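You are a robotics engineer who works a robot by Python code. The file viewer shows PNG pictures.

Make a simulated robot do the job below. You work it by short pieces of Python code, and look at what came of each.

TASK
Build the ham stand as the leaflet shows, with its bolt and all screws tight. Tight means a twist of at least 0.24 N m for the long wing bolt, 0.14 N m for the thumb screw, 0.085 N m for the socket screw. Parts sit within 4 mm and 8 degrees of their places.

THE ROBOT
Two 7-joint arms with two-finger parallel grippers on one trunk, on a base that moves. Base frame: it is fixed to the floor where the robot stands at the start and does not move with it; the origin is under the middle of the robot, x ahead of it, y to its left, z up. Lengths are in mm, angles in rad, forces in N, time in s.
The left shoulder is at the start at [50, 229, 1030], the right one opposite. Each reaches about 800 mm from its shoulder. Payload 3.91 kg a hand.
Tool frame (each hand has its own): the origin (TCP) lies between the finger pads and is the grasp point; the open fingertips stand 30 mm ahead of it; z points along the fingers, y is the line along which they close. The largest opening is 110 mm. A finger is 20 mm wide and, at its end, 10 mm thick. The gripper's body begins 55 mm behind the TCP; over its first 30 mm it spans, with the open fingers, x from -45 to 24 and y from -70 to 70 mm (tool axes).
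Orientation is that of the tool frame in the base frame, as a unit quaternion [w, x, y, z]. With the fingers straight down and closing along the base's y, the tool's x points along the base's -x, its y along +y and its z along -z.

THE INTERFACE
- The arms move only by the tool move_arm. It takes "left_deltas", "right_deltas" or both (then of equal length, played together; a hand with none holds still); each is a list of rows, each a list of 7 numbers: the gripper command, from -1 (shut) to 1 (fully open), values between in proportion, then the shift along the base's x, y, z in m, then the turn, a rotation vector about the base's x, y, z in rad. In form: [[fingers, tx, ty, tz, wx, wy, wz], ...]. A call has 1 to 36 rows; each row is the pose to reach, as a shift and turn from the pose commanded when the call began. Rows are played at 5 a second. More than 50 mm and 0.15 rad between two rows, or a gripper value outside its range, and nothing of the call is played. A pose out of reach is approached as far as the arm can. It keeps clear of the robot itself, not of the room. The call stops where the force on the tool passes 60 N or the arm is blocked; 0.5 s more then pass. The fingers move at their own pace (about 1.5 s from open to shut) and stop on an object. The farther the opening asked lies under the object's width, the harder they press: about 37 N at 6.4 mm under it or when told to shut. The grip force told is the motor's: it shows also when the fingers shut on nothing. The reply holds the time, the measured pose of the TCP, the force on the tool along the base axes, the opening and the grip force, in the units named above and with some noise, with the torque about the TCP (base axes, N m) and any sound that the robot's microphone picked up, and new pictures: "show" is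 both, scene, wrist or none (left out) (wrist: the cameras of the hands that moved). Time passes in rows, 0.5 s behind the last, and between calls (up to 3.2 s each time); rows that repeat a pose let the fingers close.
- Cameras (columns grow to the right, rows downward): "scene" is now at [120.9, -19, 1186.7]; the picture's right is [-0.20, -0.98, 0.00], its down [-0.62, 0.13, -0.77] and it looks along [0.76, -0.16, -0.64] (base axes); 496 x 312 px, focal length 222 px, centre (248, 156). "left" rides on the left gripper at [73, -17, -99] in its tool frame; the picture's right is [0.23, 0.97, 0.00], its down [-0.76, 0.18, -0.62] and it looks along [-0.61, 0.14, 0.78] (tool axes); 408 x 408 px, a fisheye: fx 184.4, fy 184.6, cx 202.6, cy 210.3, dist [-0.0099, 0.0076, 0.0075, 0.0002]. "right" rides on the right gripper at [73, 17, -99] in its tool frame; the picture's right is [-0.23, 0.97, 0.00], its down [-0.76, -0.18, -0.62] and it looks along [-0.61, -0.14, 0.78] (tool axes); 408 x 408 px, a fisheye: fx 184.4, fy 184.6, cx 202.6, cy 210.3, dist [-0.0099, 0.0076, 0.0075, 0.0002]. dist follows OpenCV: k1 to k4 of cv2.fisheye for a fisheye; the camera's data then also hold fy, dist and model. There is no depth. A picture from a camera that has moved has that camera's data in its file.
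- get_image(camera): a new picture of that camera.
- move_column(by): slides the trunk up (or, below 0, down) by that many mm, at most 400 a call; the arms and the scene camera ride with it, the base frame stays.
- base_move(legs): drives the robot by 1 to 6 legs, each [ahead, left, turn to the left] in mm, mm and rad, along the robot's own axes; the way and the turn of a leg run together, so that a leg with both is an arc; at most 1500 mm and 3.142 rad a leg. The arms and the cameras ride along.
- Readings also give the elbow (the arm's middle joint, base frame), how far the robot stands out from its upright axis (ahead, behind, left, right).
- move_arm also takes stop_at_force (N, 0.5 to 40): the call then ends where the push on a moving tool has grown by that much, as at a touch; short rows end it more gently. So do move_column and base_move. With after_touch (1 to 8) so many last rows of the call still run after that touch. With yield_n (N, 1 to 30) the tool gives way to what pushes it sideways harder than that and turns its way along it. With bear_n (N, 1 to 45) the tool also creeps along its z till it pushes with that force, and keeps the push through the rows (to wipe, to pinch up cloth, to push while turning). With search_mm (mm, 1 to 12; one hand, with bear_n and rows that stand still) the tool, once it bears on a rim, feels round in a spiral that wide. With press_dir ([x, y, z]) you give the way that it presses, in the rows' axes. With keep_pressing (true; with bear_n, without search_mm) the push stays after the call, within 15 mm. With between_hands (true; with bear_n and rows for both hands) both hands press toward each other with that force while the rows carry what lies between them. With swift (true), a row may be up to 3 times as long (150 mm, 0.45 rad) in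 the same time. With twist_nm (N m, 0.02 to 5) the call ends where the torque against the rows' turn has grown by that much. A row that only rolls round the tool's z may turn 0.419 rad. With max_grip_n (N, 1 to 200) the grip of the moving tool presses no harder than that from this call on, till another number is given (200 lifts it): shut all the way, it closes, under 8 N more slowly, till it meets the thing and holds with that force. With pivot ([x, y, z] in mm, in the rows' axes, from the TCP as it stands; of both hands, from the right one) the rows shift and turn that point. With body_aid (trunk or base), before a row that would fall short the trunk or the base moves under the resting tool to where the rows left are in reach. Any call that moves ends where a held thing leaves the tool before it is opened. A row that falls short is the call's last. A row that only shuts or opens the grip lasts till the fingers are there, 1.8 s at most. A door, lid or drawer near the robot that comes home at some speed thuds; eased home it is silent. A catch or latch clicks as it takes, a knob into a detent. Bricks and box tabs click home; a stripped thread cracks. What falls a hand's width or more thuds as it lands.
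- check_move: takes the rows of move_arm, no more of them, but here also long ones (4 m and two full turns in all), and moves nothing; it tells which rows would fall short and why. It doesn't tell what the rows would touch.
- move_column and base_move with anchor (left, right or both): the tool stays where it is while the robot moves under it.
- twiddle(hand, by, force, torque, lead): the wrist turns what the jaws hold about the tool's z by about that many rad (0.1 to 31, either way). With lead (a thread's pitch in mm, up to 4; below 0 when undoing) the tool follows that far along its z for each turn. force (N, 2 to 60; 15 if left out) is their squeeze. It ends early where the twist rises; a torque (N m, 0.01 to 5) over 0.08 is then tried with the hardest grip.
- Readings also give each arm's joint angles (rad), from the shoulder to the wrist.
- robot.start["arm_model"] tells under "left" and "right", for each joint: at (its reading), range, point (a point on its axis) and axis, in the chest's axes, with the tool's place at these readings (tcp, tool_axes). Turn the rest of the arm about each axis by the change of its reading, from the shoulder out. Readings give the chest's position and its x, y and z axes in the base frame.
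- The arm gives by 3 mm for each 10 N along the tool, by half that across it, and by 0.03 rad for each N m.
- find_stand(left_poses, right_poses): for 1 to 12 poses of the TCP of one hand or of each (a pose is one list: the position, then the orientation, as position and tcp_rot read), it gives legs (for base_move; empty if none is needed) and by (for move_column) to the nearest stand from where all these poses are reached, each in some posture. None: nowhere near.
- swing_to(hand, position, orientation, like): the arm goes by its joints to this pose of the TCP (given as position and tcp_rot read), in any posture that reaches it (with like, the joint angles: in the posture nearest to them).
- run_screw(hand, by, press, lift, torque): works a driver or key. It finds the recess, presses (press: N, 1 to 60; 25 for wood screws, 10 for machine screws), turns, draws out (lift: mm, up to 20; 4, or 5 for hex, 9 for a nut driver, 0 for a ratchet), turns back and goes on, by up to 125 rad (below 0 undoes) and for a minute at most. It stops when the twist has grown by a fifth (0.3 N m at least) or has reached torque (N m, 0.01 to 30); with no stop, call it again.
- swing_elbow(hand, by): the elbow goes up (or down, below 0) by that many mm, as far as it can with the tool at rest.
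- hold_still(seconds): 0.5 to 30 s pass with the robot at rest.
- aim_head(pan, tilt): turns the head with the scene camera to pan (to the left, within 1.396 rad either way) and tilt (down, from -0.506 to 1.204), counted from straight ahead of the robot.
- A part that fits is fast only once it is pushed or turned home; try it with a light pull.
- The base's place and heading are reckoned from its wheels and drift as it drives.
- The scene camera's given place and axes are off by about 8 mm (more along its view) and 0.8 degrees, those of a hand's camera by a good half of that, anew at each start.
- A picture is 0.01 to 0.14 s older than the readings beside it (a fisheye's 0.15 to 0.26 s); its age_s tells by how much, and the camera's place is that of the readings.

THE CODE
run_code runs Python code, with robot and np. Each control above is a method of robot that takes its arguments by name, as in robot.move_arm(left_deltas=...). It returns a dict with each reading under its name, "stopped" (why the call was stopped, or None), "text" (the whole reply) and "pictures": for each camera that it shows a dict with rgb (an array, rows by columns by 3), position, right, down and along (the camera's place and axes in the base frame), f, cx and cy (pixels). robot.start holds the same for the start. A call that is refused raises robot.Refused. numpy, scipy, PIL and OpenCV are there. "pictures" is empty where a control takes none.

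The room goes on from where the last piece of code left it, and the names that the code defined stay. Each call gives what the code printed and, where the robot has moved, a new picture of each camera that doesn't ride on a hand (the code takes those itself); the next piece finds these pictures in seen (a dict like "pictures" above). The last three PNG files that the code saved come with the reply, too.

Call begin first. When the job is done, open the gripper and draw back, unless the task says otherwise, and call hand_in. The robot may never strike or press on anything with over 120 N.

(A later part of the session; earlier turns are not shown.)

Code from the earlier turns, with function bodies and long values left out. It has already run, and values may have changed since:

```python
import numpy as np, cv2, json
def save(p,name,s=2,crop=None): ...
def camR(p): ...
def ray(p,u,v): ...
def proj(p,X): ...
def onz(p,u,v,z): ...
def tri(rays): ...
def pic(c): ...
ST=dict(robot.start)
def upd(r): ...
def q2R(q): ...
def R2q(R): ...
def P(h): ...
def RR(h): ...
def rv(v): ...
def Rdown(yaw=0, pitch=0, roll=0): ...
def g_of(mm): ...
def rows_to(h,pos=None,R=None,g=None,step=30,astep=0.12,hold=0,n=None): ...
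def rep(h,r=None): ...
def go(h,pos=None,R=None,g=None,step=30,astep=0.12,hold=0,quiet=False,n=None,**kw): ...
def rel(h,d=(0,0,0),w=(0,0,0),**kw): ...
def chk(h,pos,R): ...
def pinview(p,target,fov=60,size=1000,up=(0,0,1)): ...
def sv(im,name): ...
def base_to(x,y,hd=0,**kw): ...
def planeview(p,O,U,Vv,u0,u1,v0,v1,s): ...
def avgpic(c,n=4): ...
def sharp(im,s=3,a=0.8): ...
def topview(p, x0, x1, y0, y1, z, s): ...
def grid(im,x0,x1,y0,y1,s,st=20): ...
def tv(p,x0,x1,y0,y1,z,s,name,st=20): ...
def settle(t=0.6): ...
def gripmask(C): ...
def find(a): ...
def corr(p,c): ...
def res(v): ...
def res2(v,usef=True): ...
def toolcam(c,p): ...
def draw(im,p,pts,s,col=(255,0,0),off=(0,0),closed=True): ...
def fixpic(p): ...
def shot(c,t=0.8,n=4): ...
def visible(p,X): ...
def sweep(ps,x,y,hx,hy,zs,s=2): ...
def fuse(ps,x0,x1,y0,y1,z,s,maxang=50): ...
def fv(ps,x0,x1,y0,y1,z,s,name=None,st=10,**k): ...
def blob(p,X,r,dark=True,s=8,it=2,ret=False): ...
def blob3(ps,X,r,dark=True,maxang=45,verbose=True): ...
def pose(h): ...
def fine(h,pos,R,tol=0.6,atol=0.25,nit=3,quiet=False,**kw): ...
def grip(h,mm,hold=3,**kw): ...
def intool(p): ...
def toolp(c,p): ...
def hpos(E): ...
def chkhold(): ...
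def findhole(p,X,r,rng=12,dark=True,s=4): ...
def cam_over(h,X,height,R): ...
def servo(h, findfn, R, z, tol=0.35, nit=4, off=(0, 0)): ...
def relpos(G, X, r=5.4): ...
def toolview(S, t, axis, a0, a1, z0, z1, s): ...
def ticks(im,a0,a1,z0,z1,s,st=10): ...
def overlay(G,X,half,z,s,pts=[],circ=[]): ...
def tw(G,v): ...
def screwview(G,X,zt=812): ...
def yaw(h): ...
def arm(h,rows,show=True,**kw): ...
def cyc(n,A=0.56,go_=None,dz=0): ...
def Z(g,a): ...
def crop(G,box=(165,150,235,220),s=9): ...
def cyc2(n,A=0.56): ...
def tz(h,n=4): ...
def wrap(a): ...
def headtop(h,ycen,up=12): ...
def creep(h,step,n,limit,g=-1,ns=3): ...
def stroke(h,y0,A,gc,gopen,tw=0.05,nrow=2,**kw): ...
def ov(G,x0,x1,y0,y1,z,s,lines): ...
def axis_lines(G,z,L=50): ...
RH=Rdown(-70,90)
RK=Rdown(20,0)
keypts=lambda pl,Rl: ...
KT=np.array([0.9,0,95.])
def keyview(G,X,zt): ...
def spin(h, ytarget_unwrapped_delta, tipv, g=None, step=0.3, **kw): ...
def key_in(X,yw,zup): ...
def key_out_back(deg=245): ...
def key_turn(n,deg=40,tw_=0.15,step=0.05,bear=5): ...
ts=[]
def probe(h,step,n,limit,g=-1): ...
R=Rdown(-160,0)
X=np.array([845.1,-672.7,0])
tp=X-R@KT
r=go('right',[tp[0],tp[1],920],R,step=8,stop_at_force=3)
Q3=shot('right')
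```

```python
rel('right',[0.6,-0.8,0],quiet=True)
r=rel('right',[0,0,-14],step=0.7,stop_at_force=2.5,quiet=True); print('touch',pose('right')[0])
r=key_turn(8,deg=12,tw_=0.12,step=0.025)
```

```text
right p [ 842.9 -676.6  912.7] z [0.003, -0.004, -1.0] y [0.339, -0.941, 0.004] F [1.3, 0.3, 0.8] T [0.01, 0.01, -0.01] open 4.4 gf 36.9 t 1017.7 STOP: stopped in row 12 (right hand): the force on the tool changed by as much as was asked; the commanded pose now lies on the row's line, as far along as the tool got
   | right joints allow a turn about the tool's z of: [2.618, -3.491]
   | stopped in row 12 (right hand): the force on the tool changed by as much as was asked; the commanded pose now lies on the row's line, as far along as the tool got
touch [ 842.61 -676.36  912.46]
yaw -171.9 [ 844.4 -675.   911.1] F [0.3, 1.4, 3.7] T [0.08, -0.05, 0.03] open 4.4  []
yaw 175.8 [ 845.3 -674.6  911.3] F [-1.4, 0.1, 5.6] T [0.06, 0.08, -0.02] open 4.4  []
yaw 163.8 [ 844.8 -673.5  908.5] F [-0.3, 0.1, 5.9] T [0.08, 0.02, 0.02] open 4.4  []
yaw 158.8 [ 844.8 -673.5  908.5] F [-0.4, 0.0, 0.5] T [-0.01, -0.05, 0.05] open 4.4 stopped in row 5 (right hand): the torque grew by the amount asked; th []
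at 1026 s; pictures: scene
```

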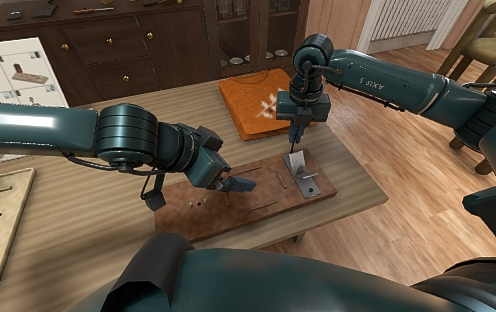

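```python
rel('right',[0,0,-1.0],quiet=True); print(ST['right_ft_force'])
probe('right',0.015,8,0.18)
```

```text
[0.1, -0.6, 2.8]
yaw 158.1 Tz 0.12 F [1.3, 0.4, 2.2] open 4.4 []
yaw 157.4 Tz 0.11 F [0.4, 0.2, 1.8] open 4.4 []
yaw 156.6 Tz 0.13 F [0.7, 1.7, 3.4] open 4.4 []
yaw 155.5 Tz 0.18 F [0.0, 1.8, 3.6] open 4.4 []
yaw 154.7 Tz 0.16 F [1.0, 0.4, 4.9] open 4.4 []
yaw 153.9 Tz 0.14 F [1.0, 0.8, 3.2] open 4.4 []
yaw 153.3 Tz 0.13 F [1.5, 0.6, 2.9] open 4.4 []
yaw 152.0 Tz 0.19 F [-0.3, 1.5, 2.1] open 4.4 []
at 1029 s; pictures: scene
```

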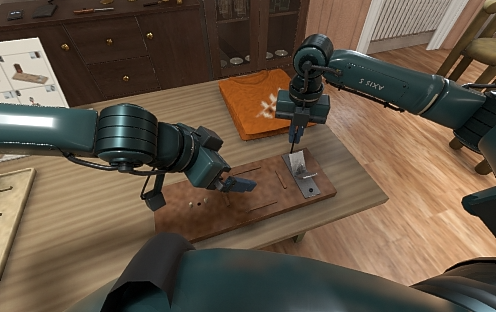

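```python
settle(2); arm('right',[Z(-1,0.015)],show=False)
rel('right',[0,0,10],step=1.5,quiet=True); print(P('right'),ST['right_ft_force'])
rel('right',[0,0,80],step=15,quiet=True)
r=go('left',[760,-200,1080],Rdown(0,0),quiet=True)
spin('right',110,KT,step=0.15,show=False); spin('right',100,KT,step=0.15,show=False)
r=go('right',[800,-600,1064],RK,quiet=True)
r=upd(robot.aim_head(pan=0.0,tilt=0.7))
base_to(383,-210)
r=go('right',[829,-225,1064],RK)
r=go('left',[800,-80,1020],Rdown(20,10),quiet=True)
chk('left',[795,-130,1010],RH)
```

```text
[ 843.6 -675.   918.3] [0.2, -0.1, -0.3]
base [391.5, -201.5, -0.005] None
right p [ 828.6 -224.1 1064.5] z [0.004, 0.003, -1.0] y [-0.343, 0.939, 0.001] F [0.5, 0.5, 1.1] T [0.03, -0.02, 0.0] open 4.4 gf 37.0 t 1050.7 
   | right joints allow a turn about the tool's z of: [5.76, -0.698]
every row is in reach
at 1053 s; pictures: scene
```

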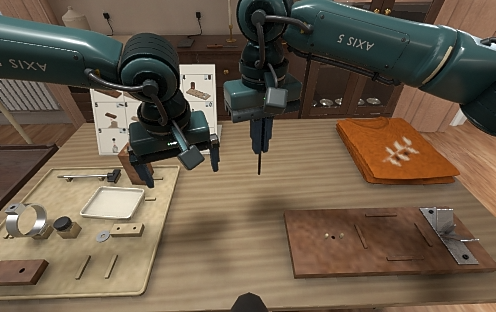

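```python
r=go('left',[795,-130,1010],RH,g=g_of(24),astep=0.1)
pr,Rr_=pose('right'); KP=pr+Rr_@np.array([0.9,0,55.5]); print(KP)
tl=KP-26.5*RH[:,2]
r=go('left',tl-25*RH[:,2],RH,step=10,stop_at_force=3)
r=fine('left',tl-12*RH[:,2],RH,tol=0.8,nit=2)
N4=shot('left'); N3=shot('right',0)
V=pinview(N4,KP+[0,0,-10],40,800); im=V['rgb'].copy(); draw(im,V,[tw(N3,[0.9,0,95]),tw(N3,[0.9,0,30])],1,closed=False)
V2=pinview(N3,KP,40,800); im2=V2['rgb'].copy(); draw(im2,V2,[tw(N3,[0.9,0,95]),tw(N3,[0.9,0,30])],1,closed=False)
sv(np.hstack([im,im2]),'v1.png')
```

```text
left p [ 794.2 -128.1 1011. ] z [0.346, -0.938, 0.002] y [0.938, 0.346, 0.007] F [0.0, 1.0, -0.9] T [0.0, 0.04, 0.01] open 24.1 gf 0.0 t 1057.3 
   | left joints allow a turn about the tool's z of: [0.698, -6.109]
[ 827.64 -224.29 1008.96]
left p [ 811.3 -176.4 1011.1] z [0.344, -0.939, -0.003] y [0.939, 0.344, -0.006] F [-0.2, -0.1, 0.0] T [0.0, -0.01, -0.03] open 24.1 gf 0.1 t 1059.7 
   | left joints allow a turn about the tool's z of: [0.698, -6.283]
fine left [ 814.25 -188.48 1008.31] err [0.22 0.37 0.65] [-0.06 -0.29 -0.21] F [-0.25, 0.35, 0.3] open 24.1
at 1064 s; pictures: scene, v1.png
```

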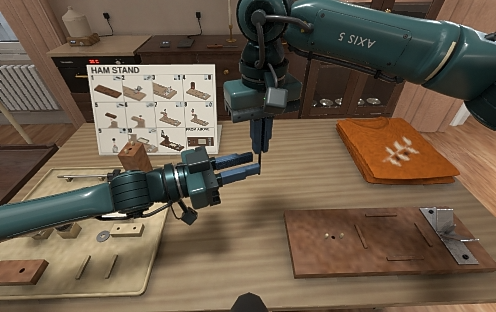

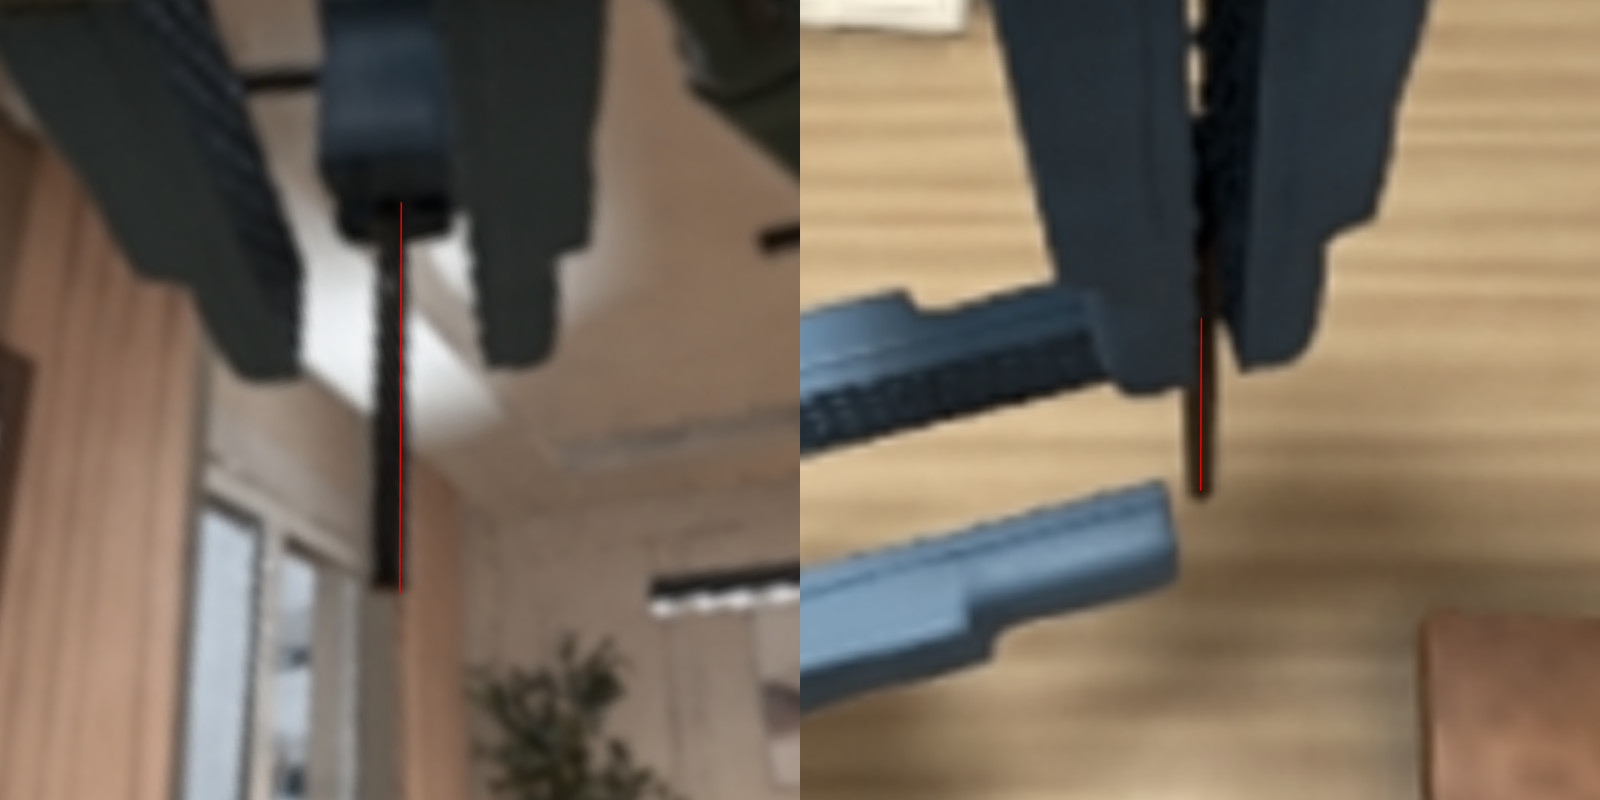

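```python
r=rel('left',12.8*RH[:,2]+1.3*RH[:,1],step=4,stop_at_force=3)
grip('left',9,hold=1); grip('left',None); r=settle(); print(r['right_mean force'],r['left_mean force'])
N3=shot('right',0)
if ST['left_opening']>3:
    grip('right',24,hold=2); N5=shot('right'); 
    r=rel('right',[0,0,60],step=10); N6=shot('right'); rep('left')
    sv(np.hstack([pinview(G,KP+[0,0,15],40,600)['rgb'] for G in (N3,N5,N6)]),'v1.png')
```

```text
left p [ 821.3 -201.6 1008.9] z [0.344, -0.939, -0.003] y [0.939, 0.344, -0.006] F [-0.5, 0.6, 1.2] T [0.01, 0.02, 0.01] open 24.1 gf 0.1 t 1065.5 
   | left joints allow a turn about the tool's z of: [0.698, -6.283]
left p [ 821.3 -201.5 1009. ] z [0.345, -0.939, -0.003] y [0.939, 0.345, -0.004] F [0.1, 0.7, 0.8] T [-0.03, -0.01, 0.02] open 8.0 gf 0.0 t 1066.3 
   | left joints allow a turn about the tool's z of: [0.698, -6.283]
left p [ 821.2 -201.6 1009. ] z [0.344, -0.939, -0.003] y [0.939, 0.344, -0.002] F [0.4, -0.7, -0.1] T [0.02, -0.05, -0.02] open 4.6 gf 37.2 t 1067.5 
   | left joints allow a turn about the tool's z of: [0.698, -6.283]
[0.63, 0.11, -0.53] [-0.64, -0.53, 0.4]
right p [ 828.6 -224.2 1064.4] z [0.004, 0.003, -1.0] y [-0.343, 0.939, 0.001] F [0.2, 0.8, 0.3] T [-0.01, -0.04, 0.01] open 24.5 gf 0.0 t 1069.3 
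   | right joints allow a turn about the tool's z of: [5.76, -0.698]
right p [ 828.8 -223.1 1124.1] z [0.004, 0.003, -1.0] y [-0.343, 0.939, 0.001] F [-0.5, 0.4, 0.6] T [0.03, -0.01, -0.02] open 24.5 gf 0.1 t 1071.8 
   | right joints allow a turn about the tool's z of: [5.76, -0.698]
left p [ 821.3 -201.5 1009. ] z [0.342, -0.94, -0.002] y [0.94, 0.342, -0.003] F [-0.8, -0.6, -0.4] T [-0.02, -0.02, -0.01] open 4.6 gf 36.8 t 1072.6
at 1073 s; pictures: scene, v1.png
```

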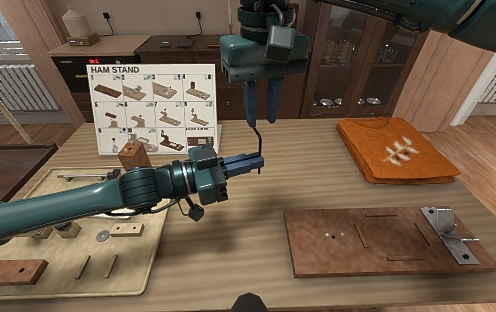

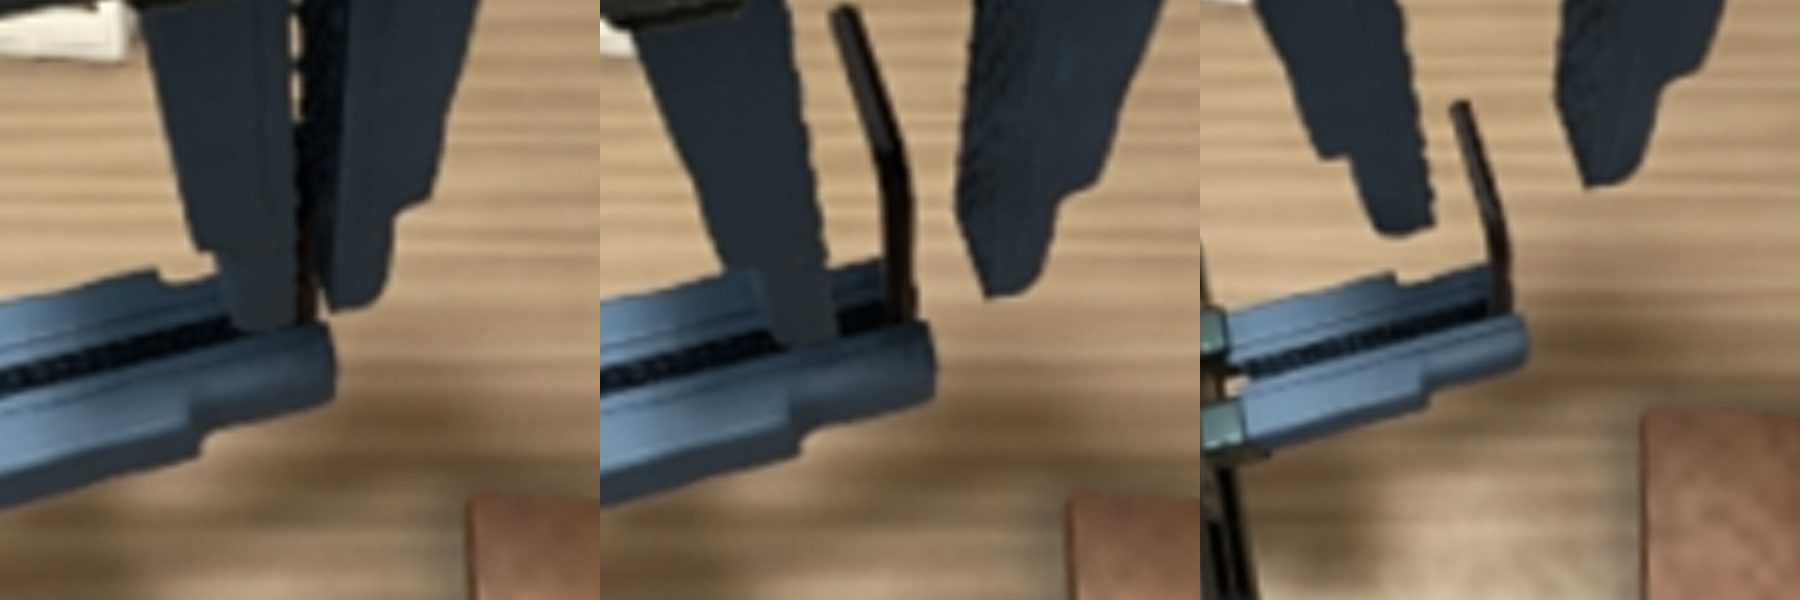

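```python
r=go('right',[760,-480,1110],Rdown(0,0),g=1,quiet=True)
r=go('left',[820,-120,1020],Rdown(20,10),astep=0.1,quiet=True)
r=go('left',[850,-40,1000],Rdown(56.7,0),astep=0.1)
base_to(388,105)
M7=shot('left')
print(findhole(M7,[787,160,787.5],15.5,rng=20,dark=False),findhole(M7,[695,281,803],4.7,rng=20),findhole(M7,[690,362,803],6,rng=20))
tv(M7,650,1020,60,430,786,3,'v1.png')
```

```text
left p [ 849.4  -38.7 1000.7] z [0.001, 0.003, -1.0] y [-0.841, 0.541, 0.001] F [0.8, -0.6, -0.3] T [0.0, -0.01, -0.01] open 4.6 gf 36.4 t 1081.1 
   | left joints allow a turn about the tool's z of: [1.92, -4.014]
base [375.9, 109.0, -0.003] None
(array([788.07, 162.78, 787.5 ]), 31.6, 0.82) (array([698.45, 284.88, 803.  ]), 8.8, 0.93) (array([695.55, 365.19, 803.  ]), 12.1, 0.93)
at 1085 s; pictures: scene, v1.png
```

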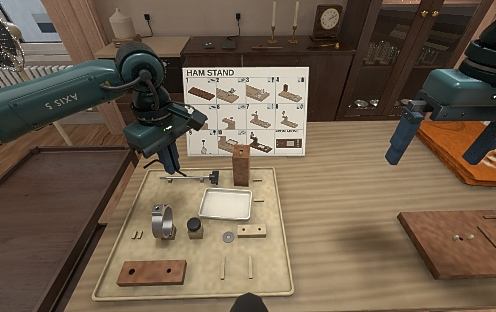

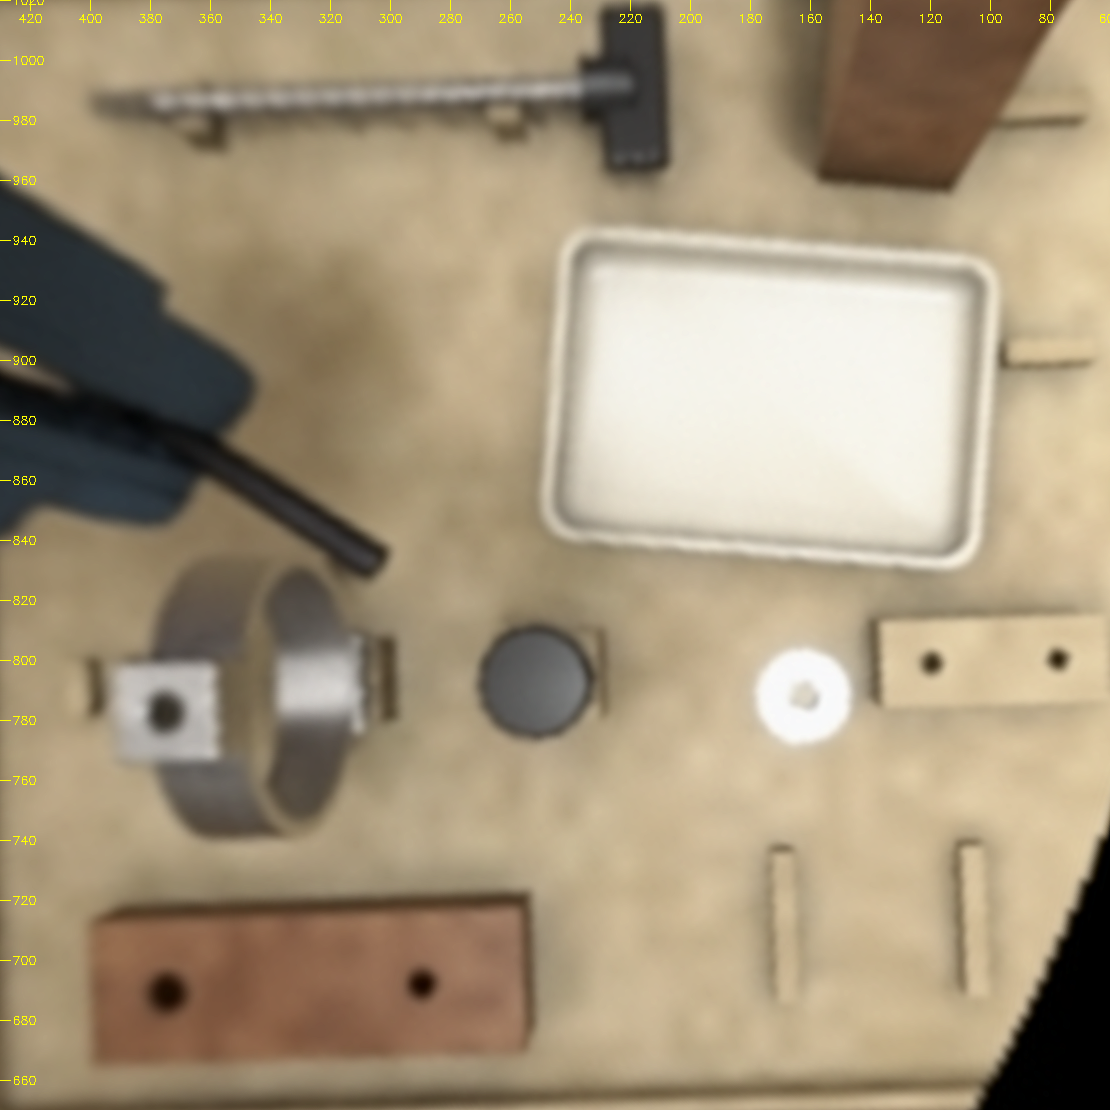

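```python
R=Rdown(56,0)
r=go('left',[906,299,960],R,step=25,quiet=True)
r=go('left',[906,299,828],R,step=12,stop_at_force=4)
r=rel('left',[0,0,-18],step=1,stop_at_force=2.5)
grip('left',18,hold=2)
r=rel('left',[0,0,130],step=15); M8=shot('left')
tv(M8,830,1030,100,400,786,4,'v1.png')
```

```text
left p [907.3 297.3 827.5] z [-0.001, 0.002, -1.0] y [-0.829, 0.56, 0.002] F [-0.6, 0.9, 0.6] T [0.01, 0.01, 0.0] open 4.6 gf 37.4 t 1092.1 
   | left joints allow a turn about the tool's z of: [1.571, -4.887]
left p [906.8 296.1 816.2] z [-0.001, 0.002, -1.0] y [-0.829, 0.56, 0.002] F [0.1, 0.7, 0.5] T [-0.03, -0.01, 0.01] open 4.6 gf 37.0 t 1095.6 STOP: stopped in row 15 (left hand): the force on the tool changed by as much as was asked; the commanded pose now lies on the row's line, as far along as the tool got
   | left joints allow a turn about the tool's z of: [1.571, -4.887]
   | stopped in row 15 (left hand): the force on the tool changed by as much as was asked; the commanded pose now lies on the row's line, as far along as the tool got
left p [907.7 296.8 815. ] z [-0.001, 0.002, -1.0] y [-0.829, 0.56, 0.002] F [0.2, -0.3, -0.5] T [0.02, -0.01, 0.03] open 18.4 gf 0.0 t 1096.5 
   | left joints allow a turn about the tool's z of: [1.571, -4.887]
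left p [906.  297.  945.3] z [0.0, 0.0, -1.0] y [-0.829, 0.56, 0.0] F [0.1, -1.0, -0.2] T [0.06, -0.01, -0.01] open 18.4 gf 0.1 t 1098.8 
   | left joints allow a turn about the tool's z of: [1.571, -4.363]
at 1100 s; pictures: scene, v1.png
```

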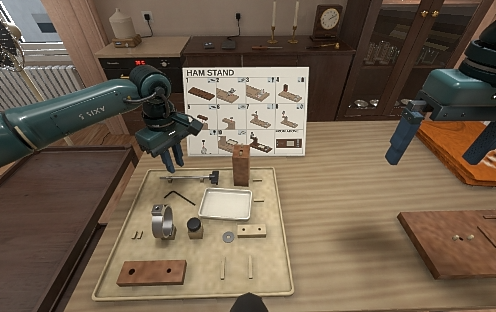

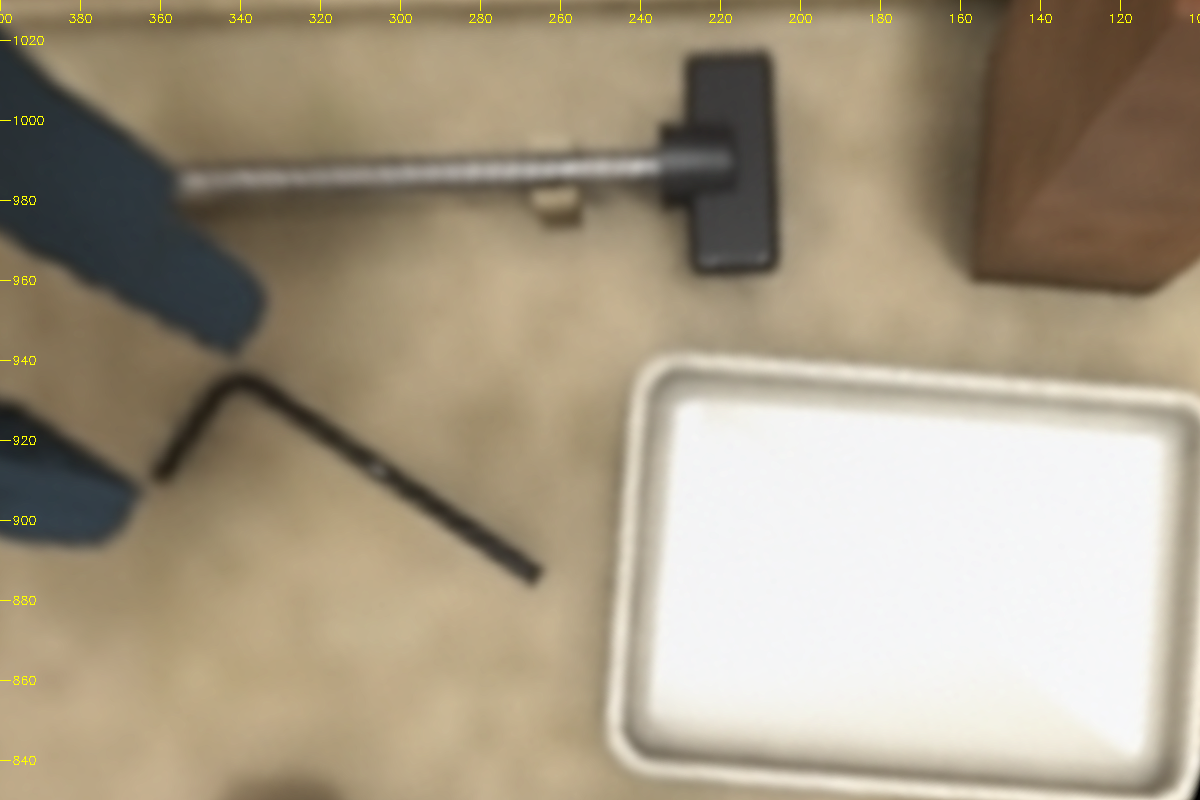

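```python
r=go('left',[760,400,1100],Rdown(0,0),g=1,quiet=True)
base_to(390,170)
R=Rdown(-2,0)
r=go('right',[950,100,1030],R,g=g_of(70)); U1=shot('right')
r=go('right',[1030,118,1000],R); U2=shot('right')
r=go('right',[986,134,980],R); U3=shot('right')
print(sweep([U1,U2,U3],986,134,6,6,np.arange(895,920,0.5)))
sv(np.hstack([grid(sharp(topview(G,940,1040,95,175,907,7),4,0.6),940,1040,95,175,7,10) for G in (U1,U2,U3)]),'v1.png')
```

```text
base [393.2, 169.7, 0.0] None
right p [ 950.6  100.1 1029.2] z [0.0, 0.002, -1.0] y [0.036, 0.999, 0.002] F [0.5, 0.5, -0.3] T [0.0, 0.0, 0.0] open 70.0 gf 0.1 t 1105.7 
   | right joints allow a turn about the tool's z of: [5.236, -0.698]
right p [1028.3  117.4  999.6] z [-0.006, 0.002, -1.0] y [0.032, 0.999, 0.002] F [0.2, -1.2, -0.3] T [0.01, 0.02, 0.02] open 70.0 gf 0.1 t 1107.7 
   | right joints allow a turn about the tool's z of: [5.76, -0.349]
right p [986.  134.1 980. ] z [0.002, -0.006, -1.0] y [0.04, 0.999, -0.006] F [-0.4, -0.9, -0.4] T [-0.01, 0.0, 0.01] open 70.0 gf 0.1 t 1109.6 
   | right joints allow a turn about the tool's z of: [5.411, -0.524]
(905.0, np.float64(0.982), 3)
at 1110 s; pictures: scene, v1.png
```

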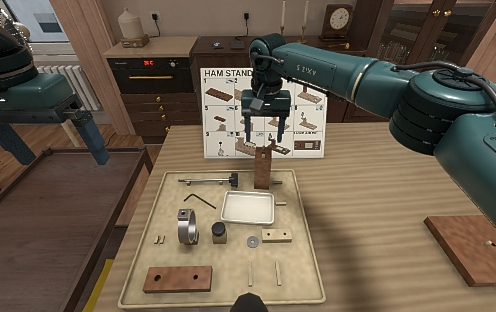

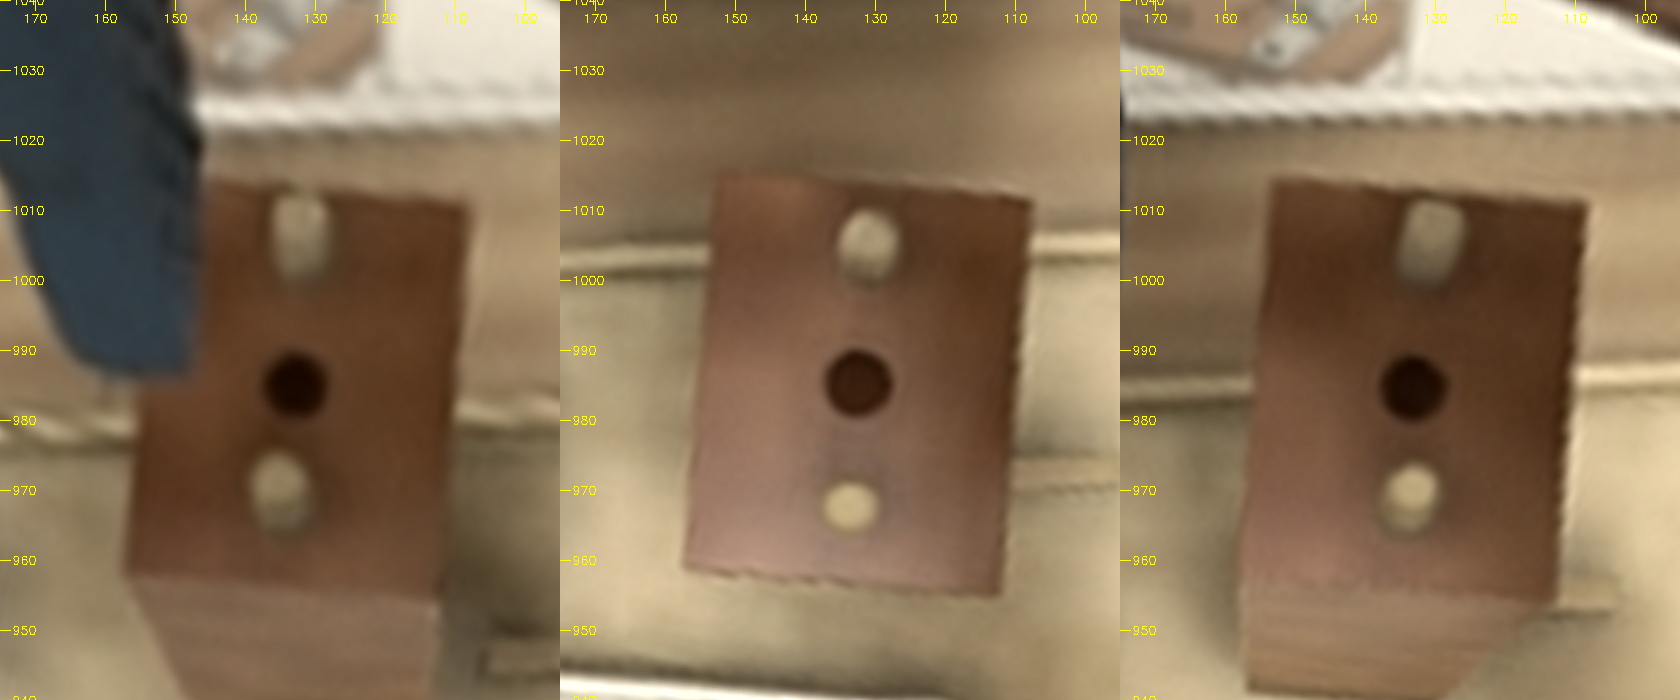

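```python
R=Rdown(-4.8,0)
r=go('right',[985.3,132.6,945],R,g=g_of(62),step=12,quiet=True)
r=go('right',[985.3,132.6,890],R,step=10,stop_at_force=3)
r=fine('right',[985.3,132.6,890],R,tol=0.8,nit=2)
U4=shot('right')
grip('right',48,hold=1); grip('right',None); r=settle(); print(r['right_mean force'])
U5=shot('right',0)
for i in range(3): r=rel('right',[0,0,2],quiet=True,hold=2); print(P('right'),r['right_mean force'],ST['right_opening'])
r=rel('right',[0,0,24],step=4); U6=shot('right')
sv(np.hstack([pinview(G,tw(G,[15,0,20]),75,600)['rgb'] for G in (U4,U5,U6)]),'v1.png')
```

```text
right p [984.1 133.7 891.8] z [-0.002, 0.002, -1.0] y [0.086, 0.996, 0.002] F [-0.5, -0.2, -0.3] T [0.0, -0.01, 0.01] open 61.9 gf 0.1 t 1113.9 
   | right joints allow a turn about the tool's z of: [5.236, -0.698]
fine right [984.89 131.66 891.11] err [ 0.41  0.94 -1.11] [-0.12  0.11 -0.  ] F [0.27, -0.19, -0.18] open 61.9
right p [985.4 132.6 890.9] z [0.002, 0.002, -1.0] y [0.084, 0.996, 0.002] F [0.2, -0.3, -0.3] T [-0.02, 0.0, 0.0] open 47.8 gf 0.2 t 1118.8 
   | right joints allow a turn about the tool's z of: [5.236, -0.698]
right p [985.4 132.  889.8] z [0.002, -0.0, -1.0] y [0.084, 0.996, 0.0] F [0.3, -0.2, -0.1] T [0.0, 0.03, 0.0] open 45.9 gf 37.2 t 1120.0 
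   | right joints allow a turn about the tool's z of: [5.236, -0.698]
[0.2, 0.32, 0.02]
[985.6 131.1 890.7] [-0.12, 0.05, -2.08] 45.9
[985.9 130.5 893.2] [0.04, -0.03, -1.95] 45.9
[985.1 130.7 896.3] [0.02, 0.09, -2.2] 45.9
right p [984.3 131.3 919.4] z [0.002, 0.004, -1.0] y [0.082, 0.997, 0.004] F [0.2, 0.6, -2.3] T [0.01, -0.02, 0.02] open 45.9 gf 37.0 t 1124.5 
   | right joints allow a turn about the tool's z of: [5.236, -0.698]
at 1125 s; pictures: scene, v1.png
```

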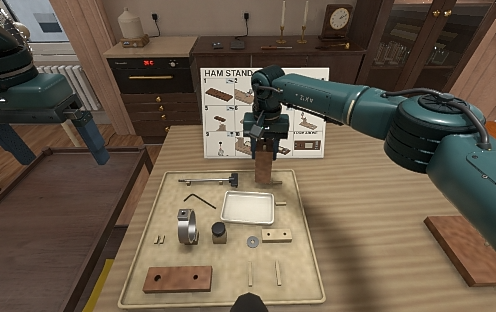

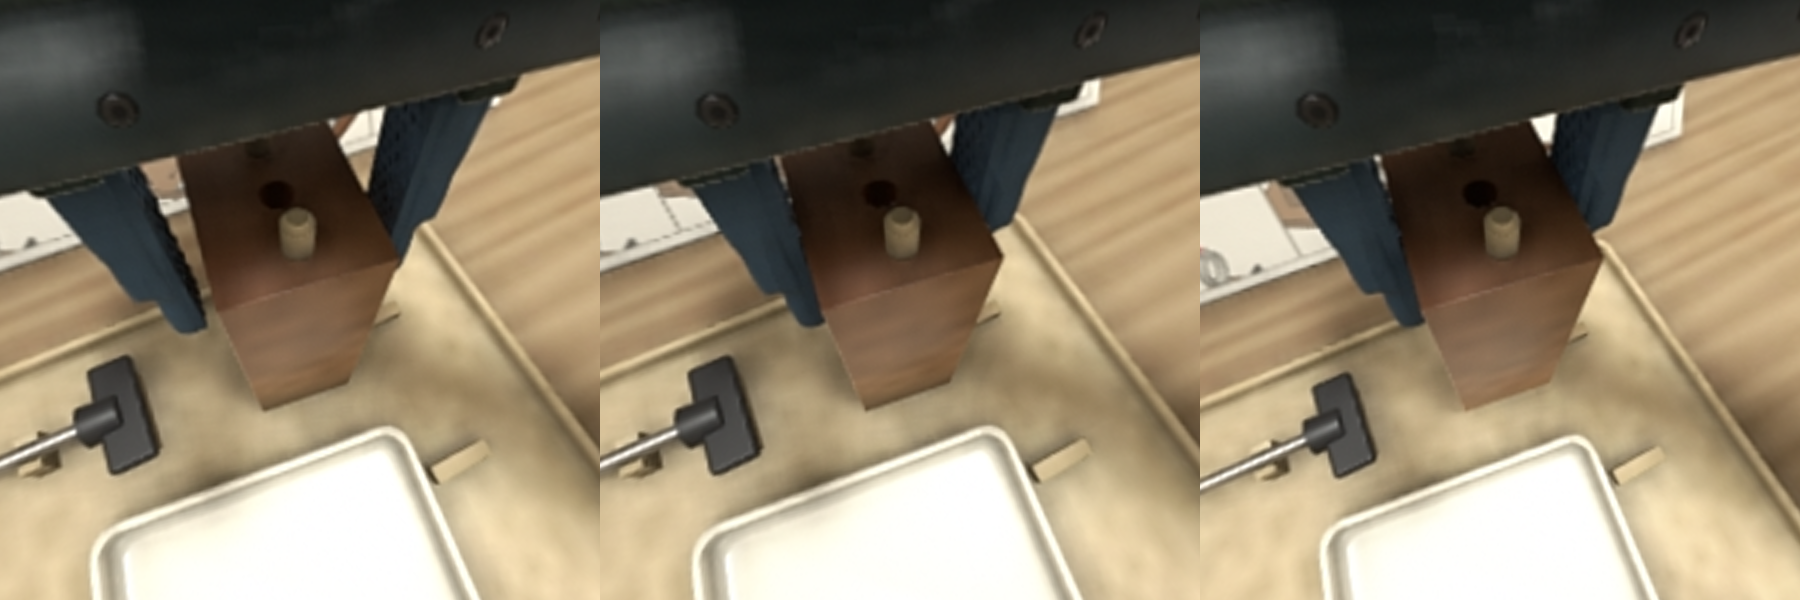

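```python
def toolplane(G,zt,x0,x1,y0,y1,s):
    q=toolcam(G['cam'],G); F=np.diag([1.,-1,-1]); q['position']=F@q['position']; q['right'],q['down'],q['along']=(F@camR(q)).T
    return grid(sharp(topview(q,x0,x1,y0,y1,-zt,s),s*0.6,0.6),x0,x1,y0,y1,s,5)
sv(np.hstack([toolplane(U6,-15,-30,40,-35,35,12),toolplane(U6,105,-30,40,-35,35,12)]),'v1.png')
r=go('right',[900,-20,960],Rdown(-45,0),step=20,quiet=True)
r=go('right',[800,-60,960],Rdown(-88,0),step=20)
r=upd(robot.aim_head(pan=-0.1,tilt=0.8))
base_to(385,-230)
U7=shot('right'); print(U7['tcp']); tv(U7,690,890,-480,-270,807,5,'v2.png',10)
```

```text
right p [800.5 -58.9 960. ] z [0.0, -0.006, -1.0] y [0.999, 0.034, -0.0] F [0.2, -0.4, -2.5] T [-0.04, 0.02, -0.01] open 45.9 gf 37.0 t 1129.4 
   | right joints allow a turn about the tool's z of: [3.491, -2.443]
base [383.5, -231.2, -0.008] None
[ 787.48 -464.66  960.22]
at 1135 s; pictures: scene, v1.png, v2.png
```

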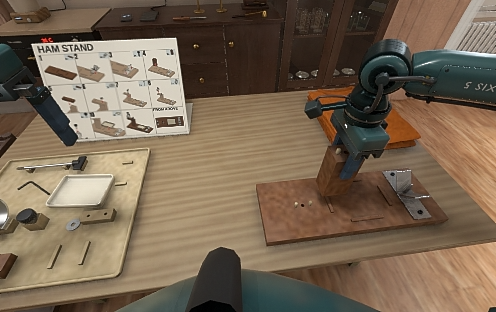

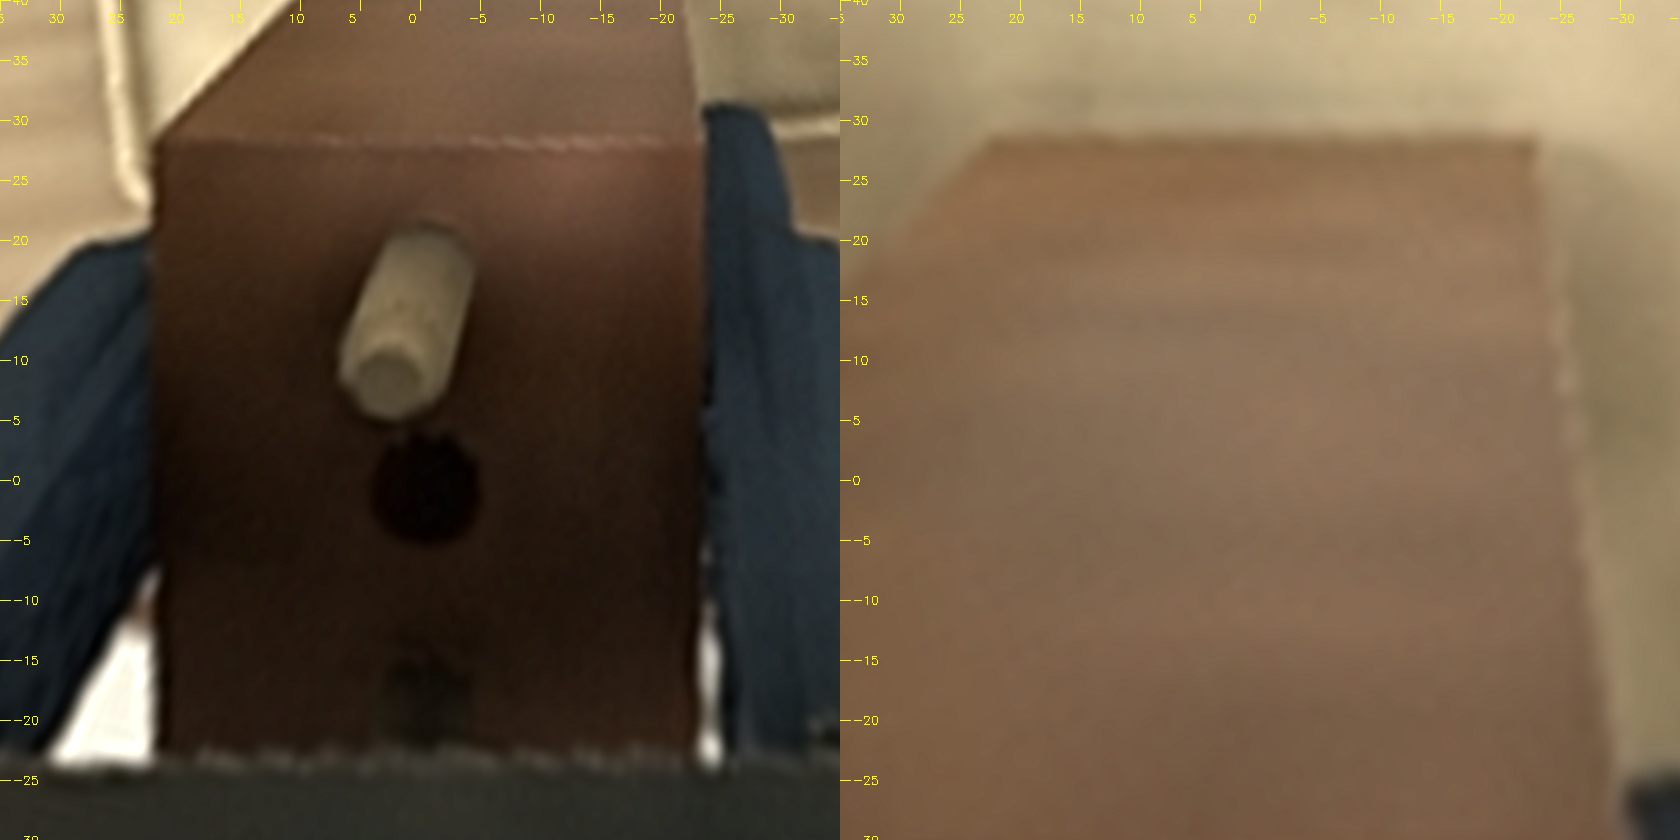

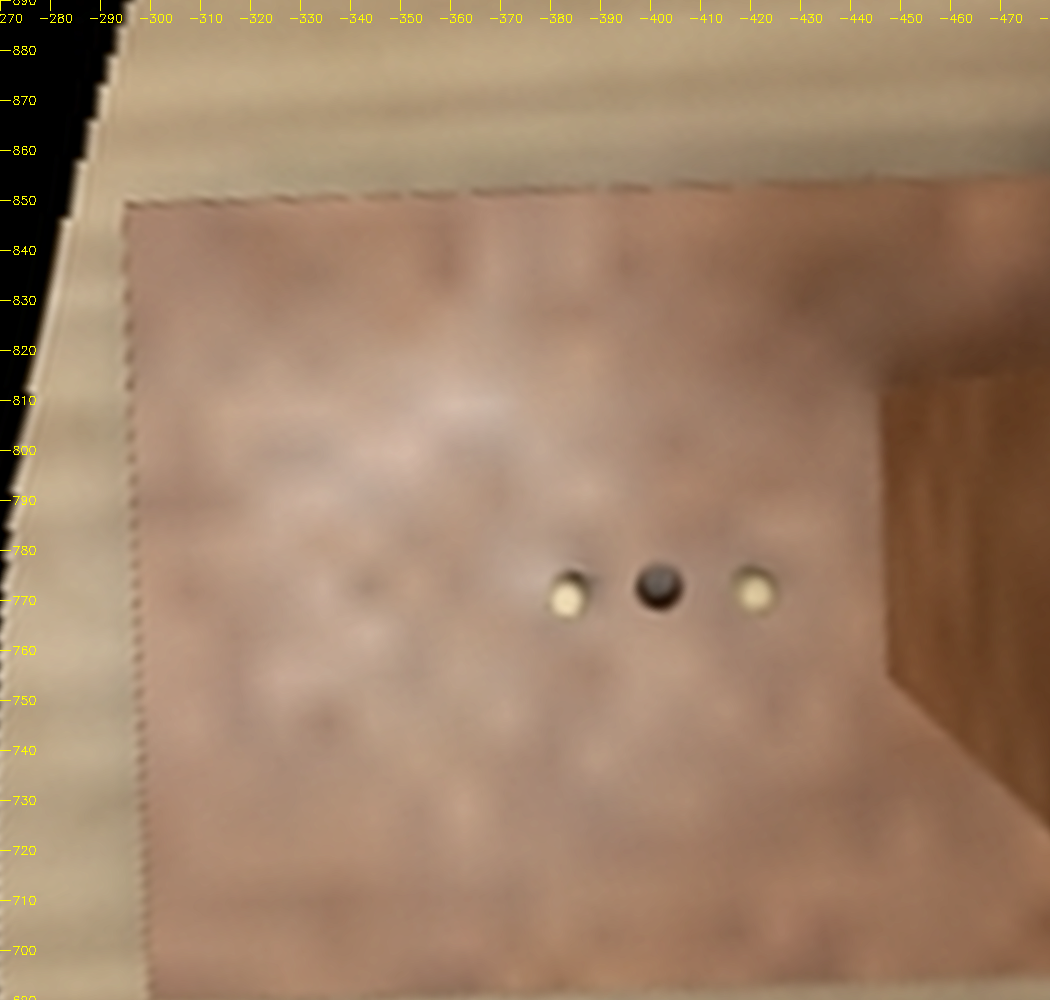

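```python
R=Rdown(-88.2,0); PO=np.array([0,0.4,105.]); Hb=np.array([772.7,-401.8,807]); tp=Hb-R@PO
r=go('right',[tp[0],tp[1]-30,945],R,step=15,quiet=True); U8=shot('right')
r=fine('right',[tp[0],tp[1],932],R,tol=0.6,nit=2,step=10); U9=shot('right')
def postlines(G,z):
    c=[tw(G,PO+[a*28.3,b*23,0]) for a,b in ((1,1),(1,-1),(-1,-1),(-1,1),(1,1))]
    return [([[q[0],q[1],z] for q in c],(0,255,0)),(c,(255,0,0))]
sv(np.hstack([ov(G,680,860,-440,-285,807,5.5,postlines(G,807)) for G in (U8,U9)]),'v1.png')
print(findhole(U8,Hb,4.3,rng=4))
```

```text
fine right [ 772.7  -401.91  931.3 ] err [-0.4  0.1  0.7] [ 0.37  0.02 -0.13] F [-0.03, 0.02, -2.16] open 45.9
(array([ 772.67, -405.73,  807.  ]), 9.0, 0.72)
at 1142 s; pictures: scene, v1.png
```

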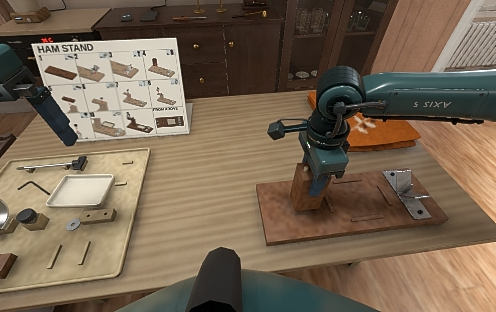

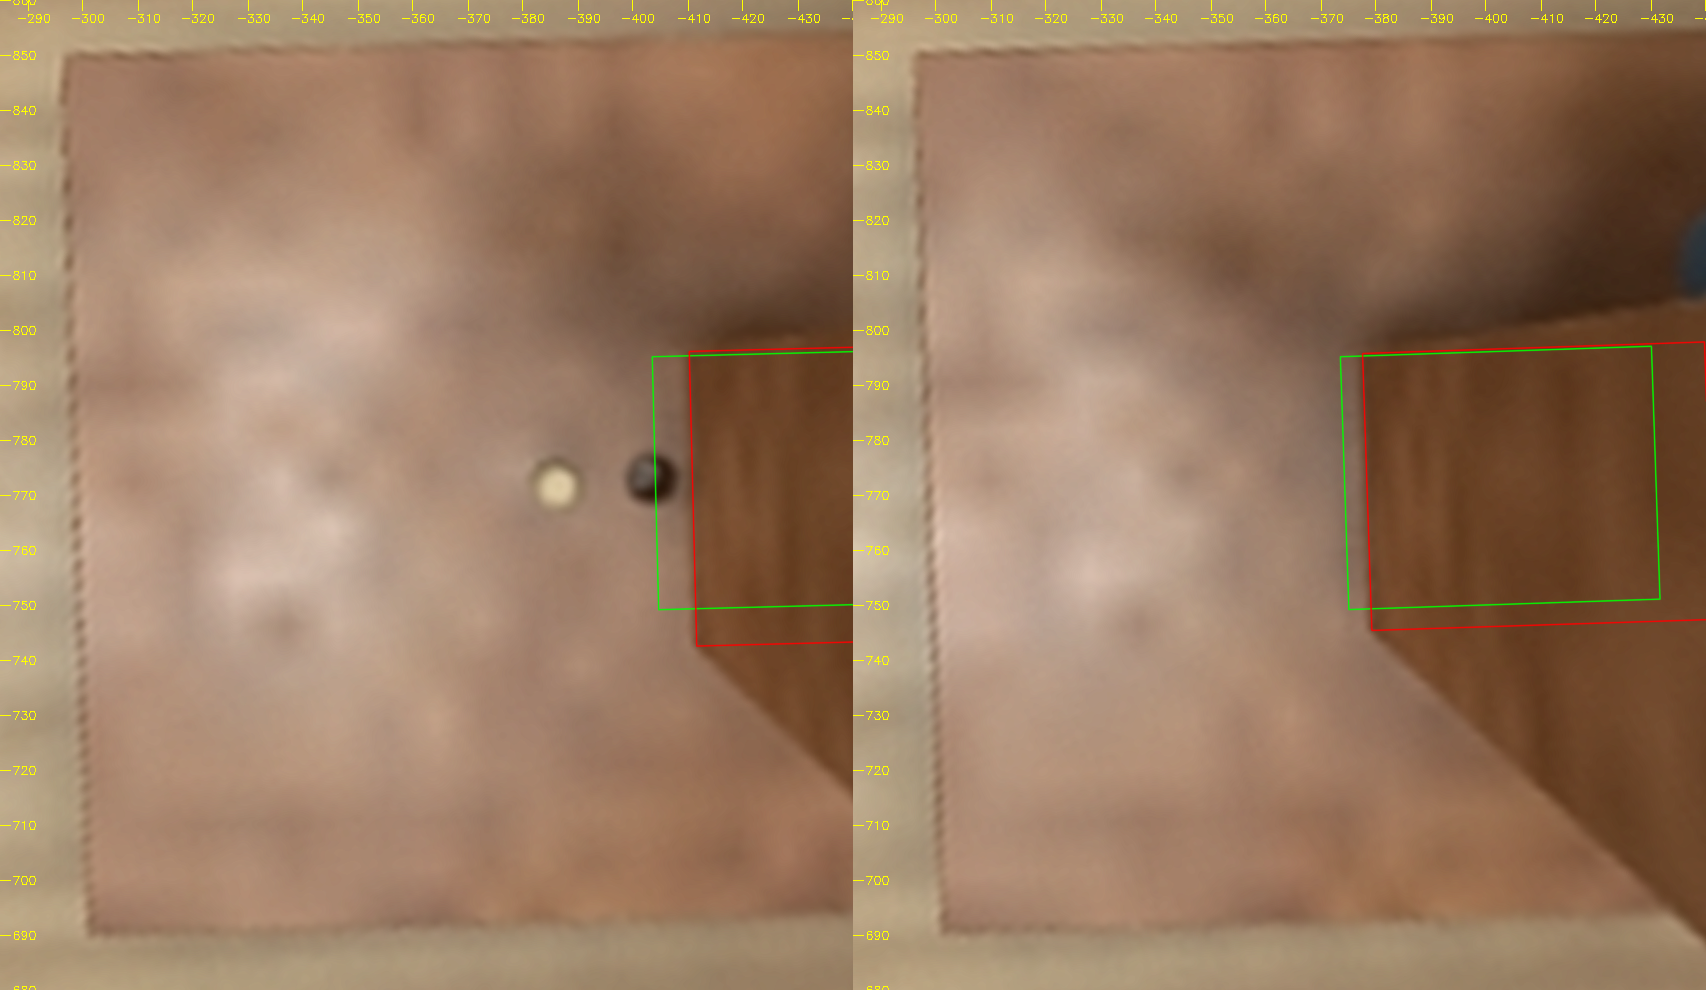

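```python
rel('right',[0,-0.7,0],quiet=True)
r=rel('right',[0,0,-24],step=1,stop_at_force=6); r=settle(); print(pose('right')[0],r['right_mean force'],ST['right_wrist_torque'])
```

```text
right p [ 772.8 -401.7  912.1] z [-0.003, -0.003, -1.0] y [0.999, 0.034, -0.003] F [0.3, -0.2, -3.0] T [0.03, -0.05, -0.01] open 45.9 gf 36.6 t 1147.6 STOP: stopped in row 22 (right hand): the force on the tool changed by as much as was asked; the commanded pose now lies on the row's line, as far along as the tool got
   | right joints allow a turn about the tool's z of: [3.316, -2.618]
   | stopped in row 22 (right hand): the force on the tool changed by as much as was asked; the commanded pose now lies on the row's line, as far along as the tool got
[ 772.29 -402.86  912.39] [0.5, 0.33, -2.59] [-0.01, -0.03, 0.0]
at 1148 s; pictures: scene
```

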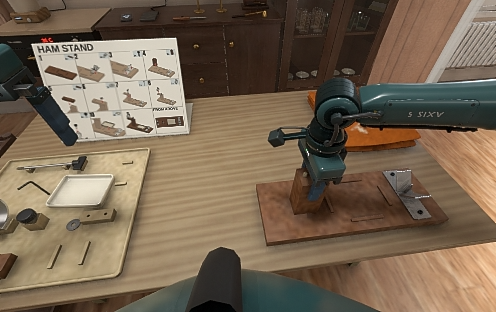

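```python
r=arm('right',[Z(-1,0)]*8,bear_n=10)
r=rel('right',[0,0,2.5],quiet=True,hold=2); print(r['right_mean force'],P('right'))
grip('right',66,hold=2)
r=rel('right',[0,0,80],step=15,quiet=True)
r=go('right',[760,-470,1010],R,g=1,quiet=True); U10=shot('right')
r=go('right',[772,-402,1010],R,quiet=True); U11=shot('right')
print(sweep([U10,U11],772,-403,6,6,np.arange(915,940,0.5)))
sv(np.hstack([grid(sharp(topview(G,730,815,-450,-355,927,8),4,0.6),730,815,-450,-355,8,10) for G in (U10,U11)]),'v1.png')
```

```text
right p [ 772.6 -401.7  912. ] z [0.0, 0.0, -1.0] y [0.999, 0.034, 0.0] F [-0.4, -1.5, 8.3] T [0.01, 0.04, -0.04] open 45.9 gf 36.7 t 1149.9 
   | right joints allow a turn about the tool's z of: [3.316, -2.618]
   yaw -88.1 [-0.46, -2.0, 7.62]
[1.76, -0.73, 2.02] [ 772.5 -401.6  912.1]
right p [ 772.7 -401.7  912.2] z [-0.003, -0.003, -1.0] y [0.999, 0.034, -0.003] F [0.0, 0.0, -0.5] T [-0.02, 0.0, 0.01] open 65.7 gf 0.1 t 1152.2 
   | right joints allow a turn about the tool's z of: [3.316, -2.618]
(930.5, np.float64(0.98), 2)
at 1157 s; pictures: scene, v1.png
```

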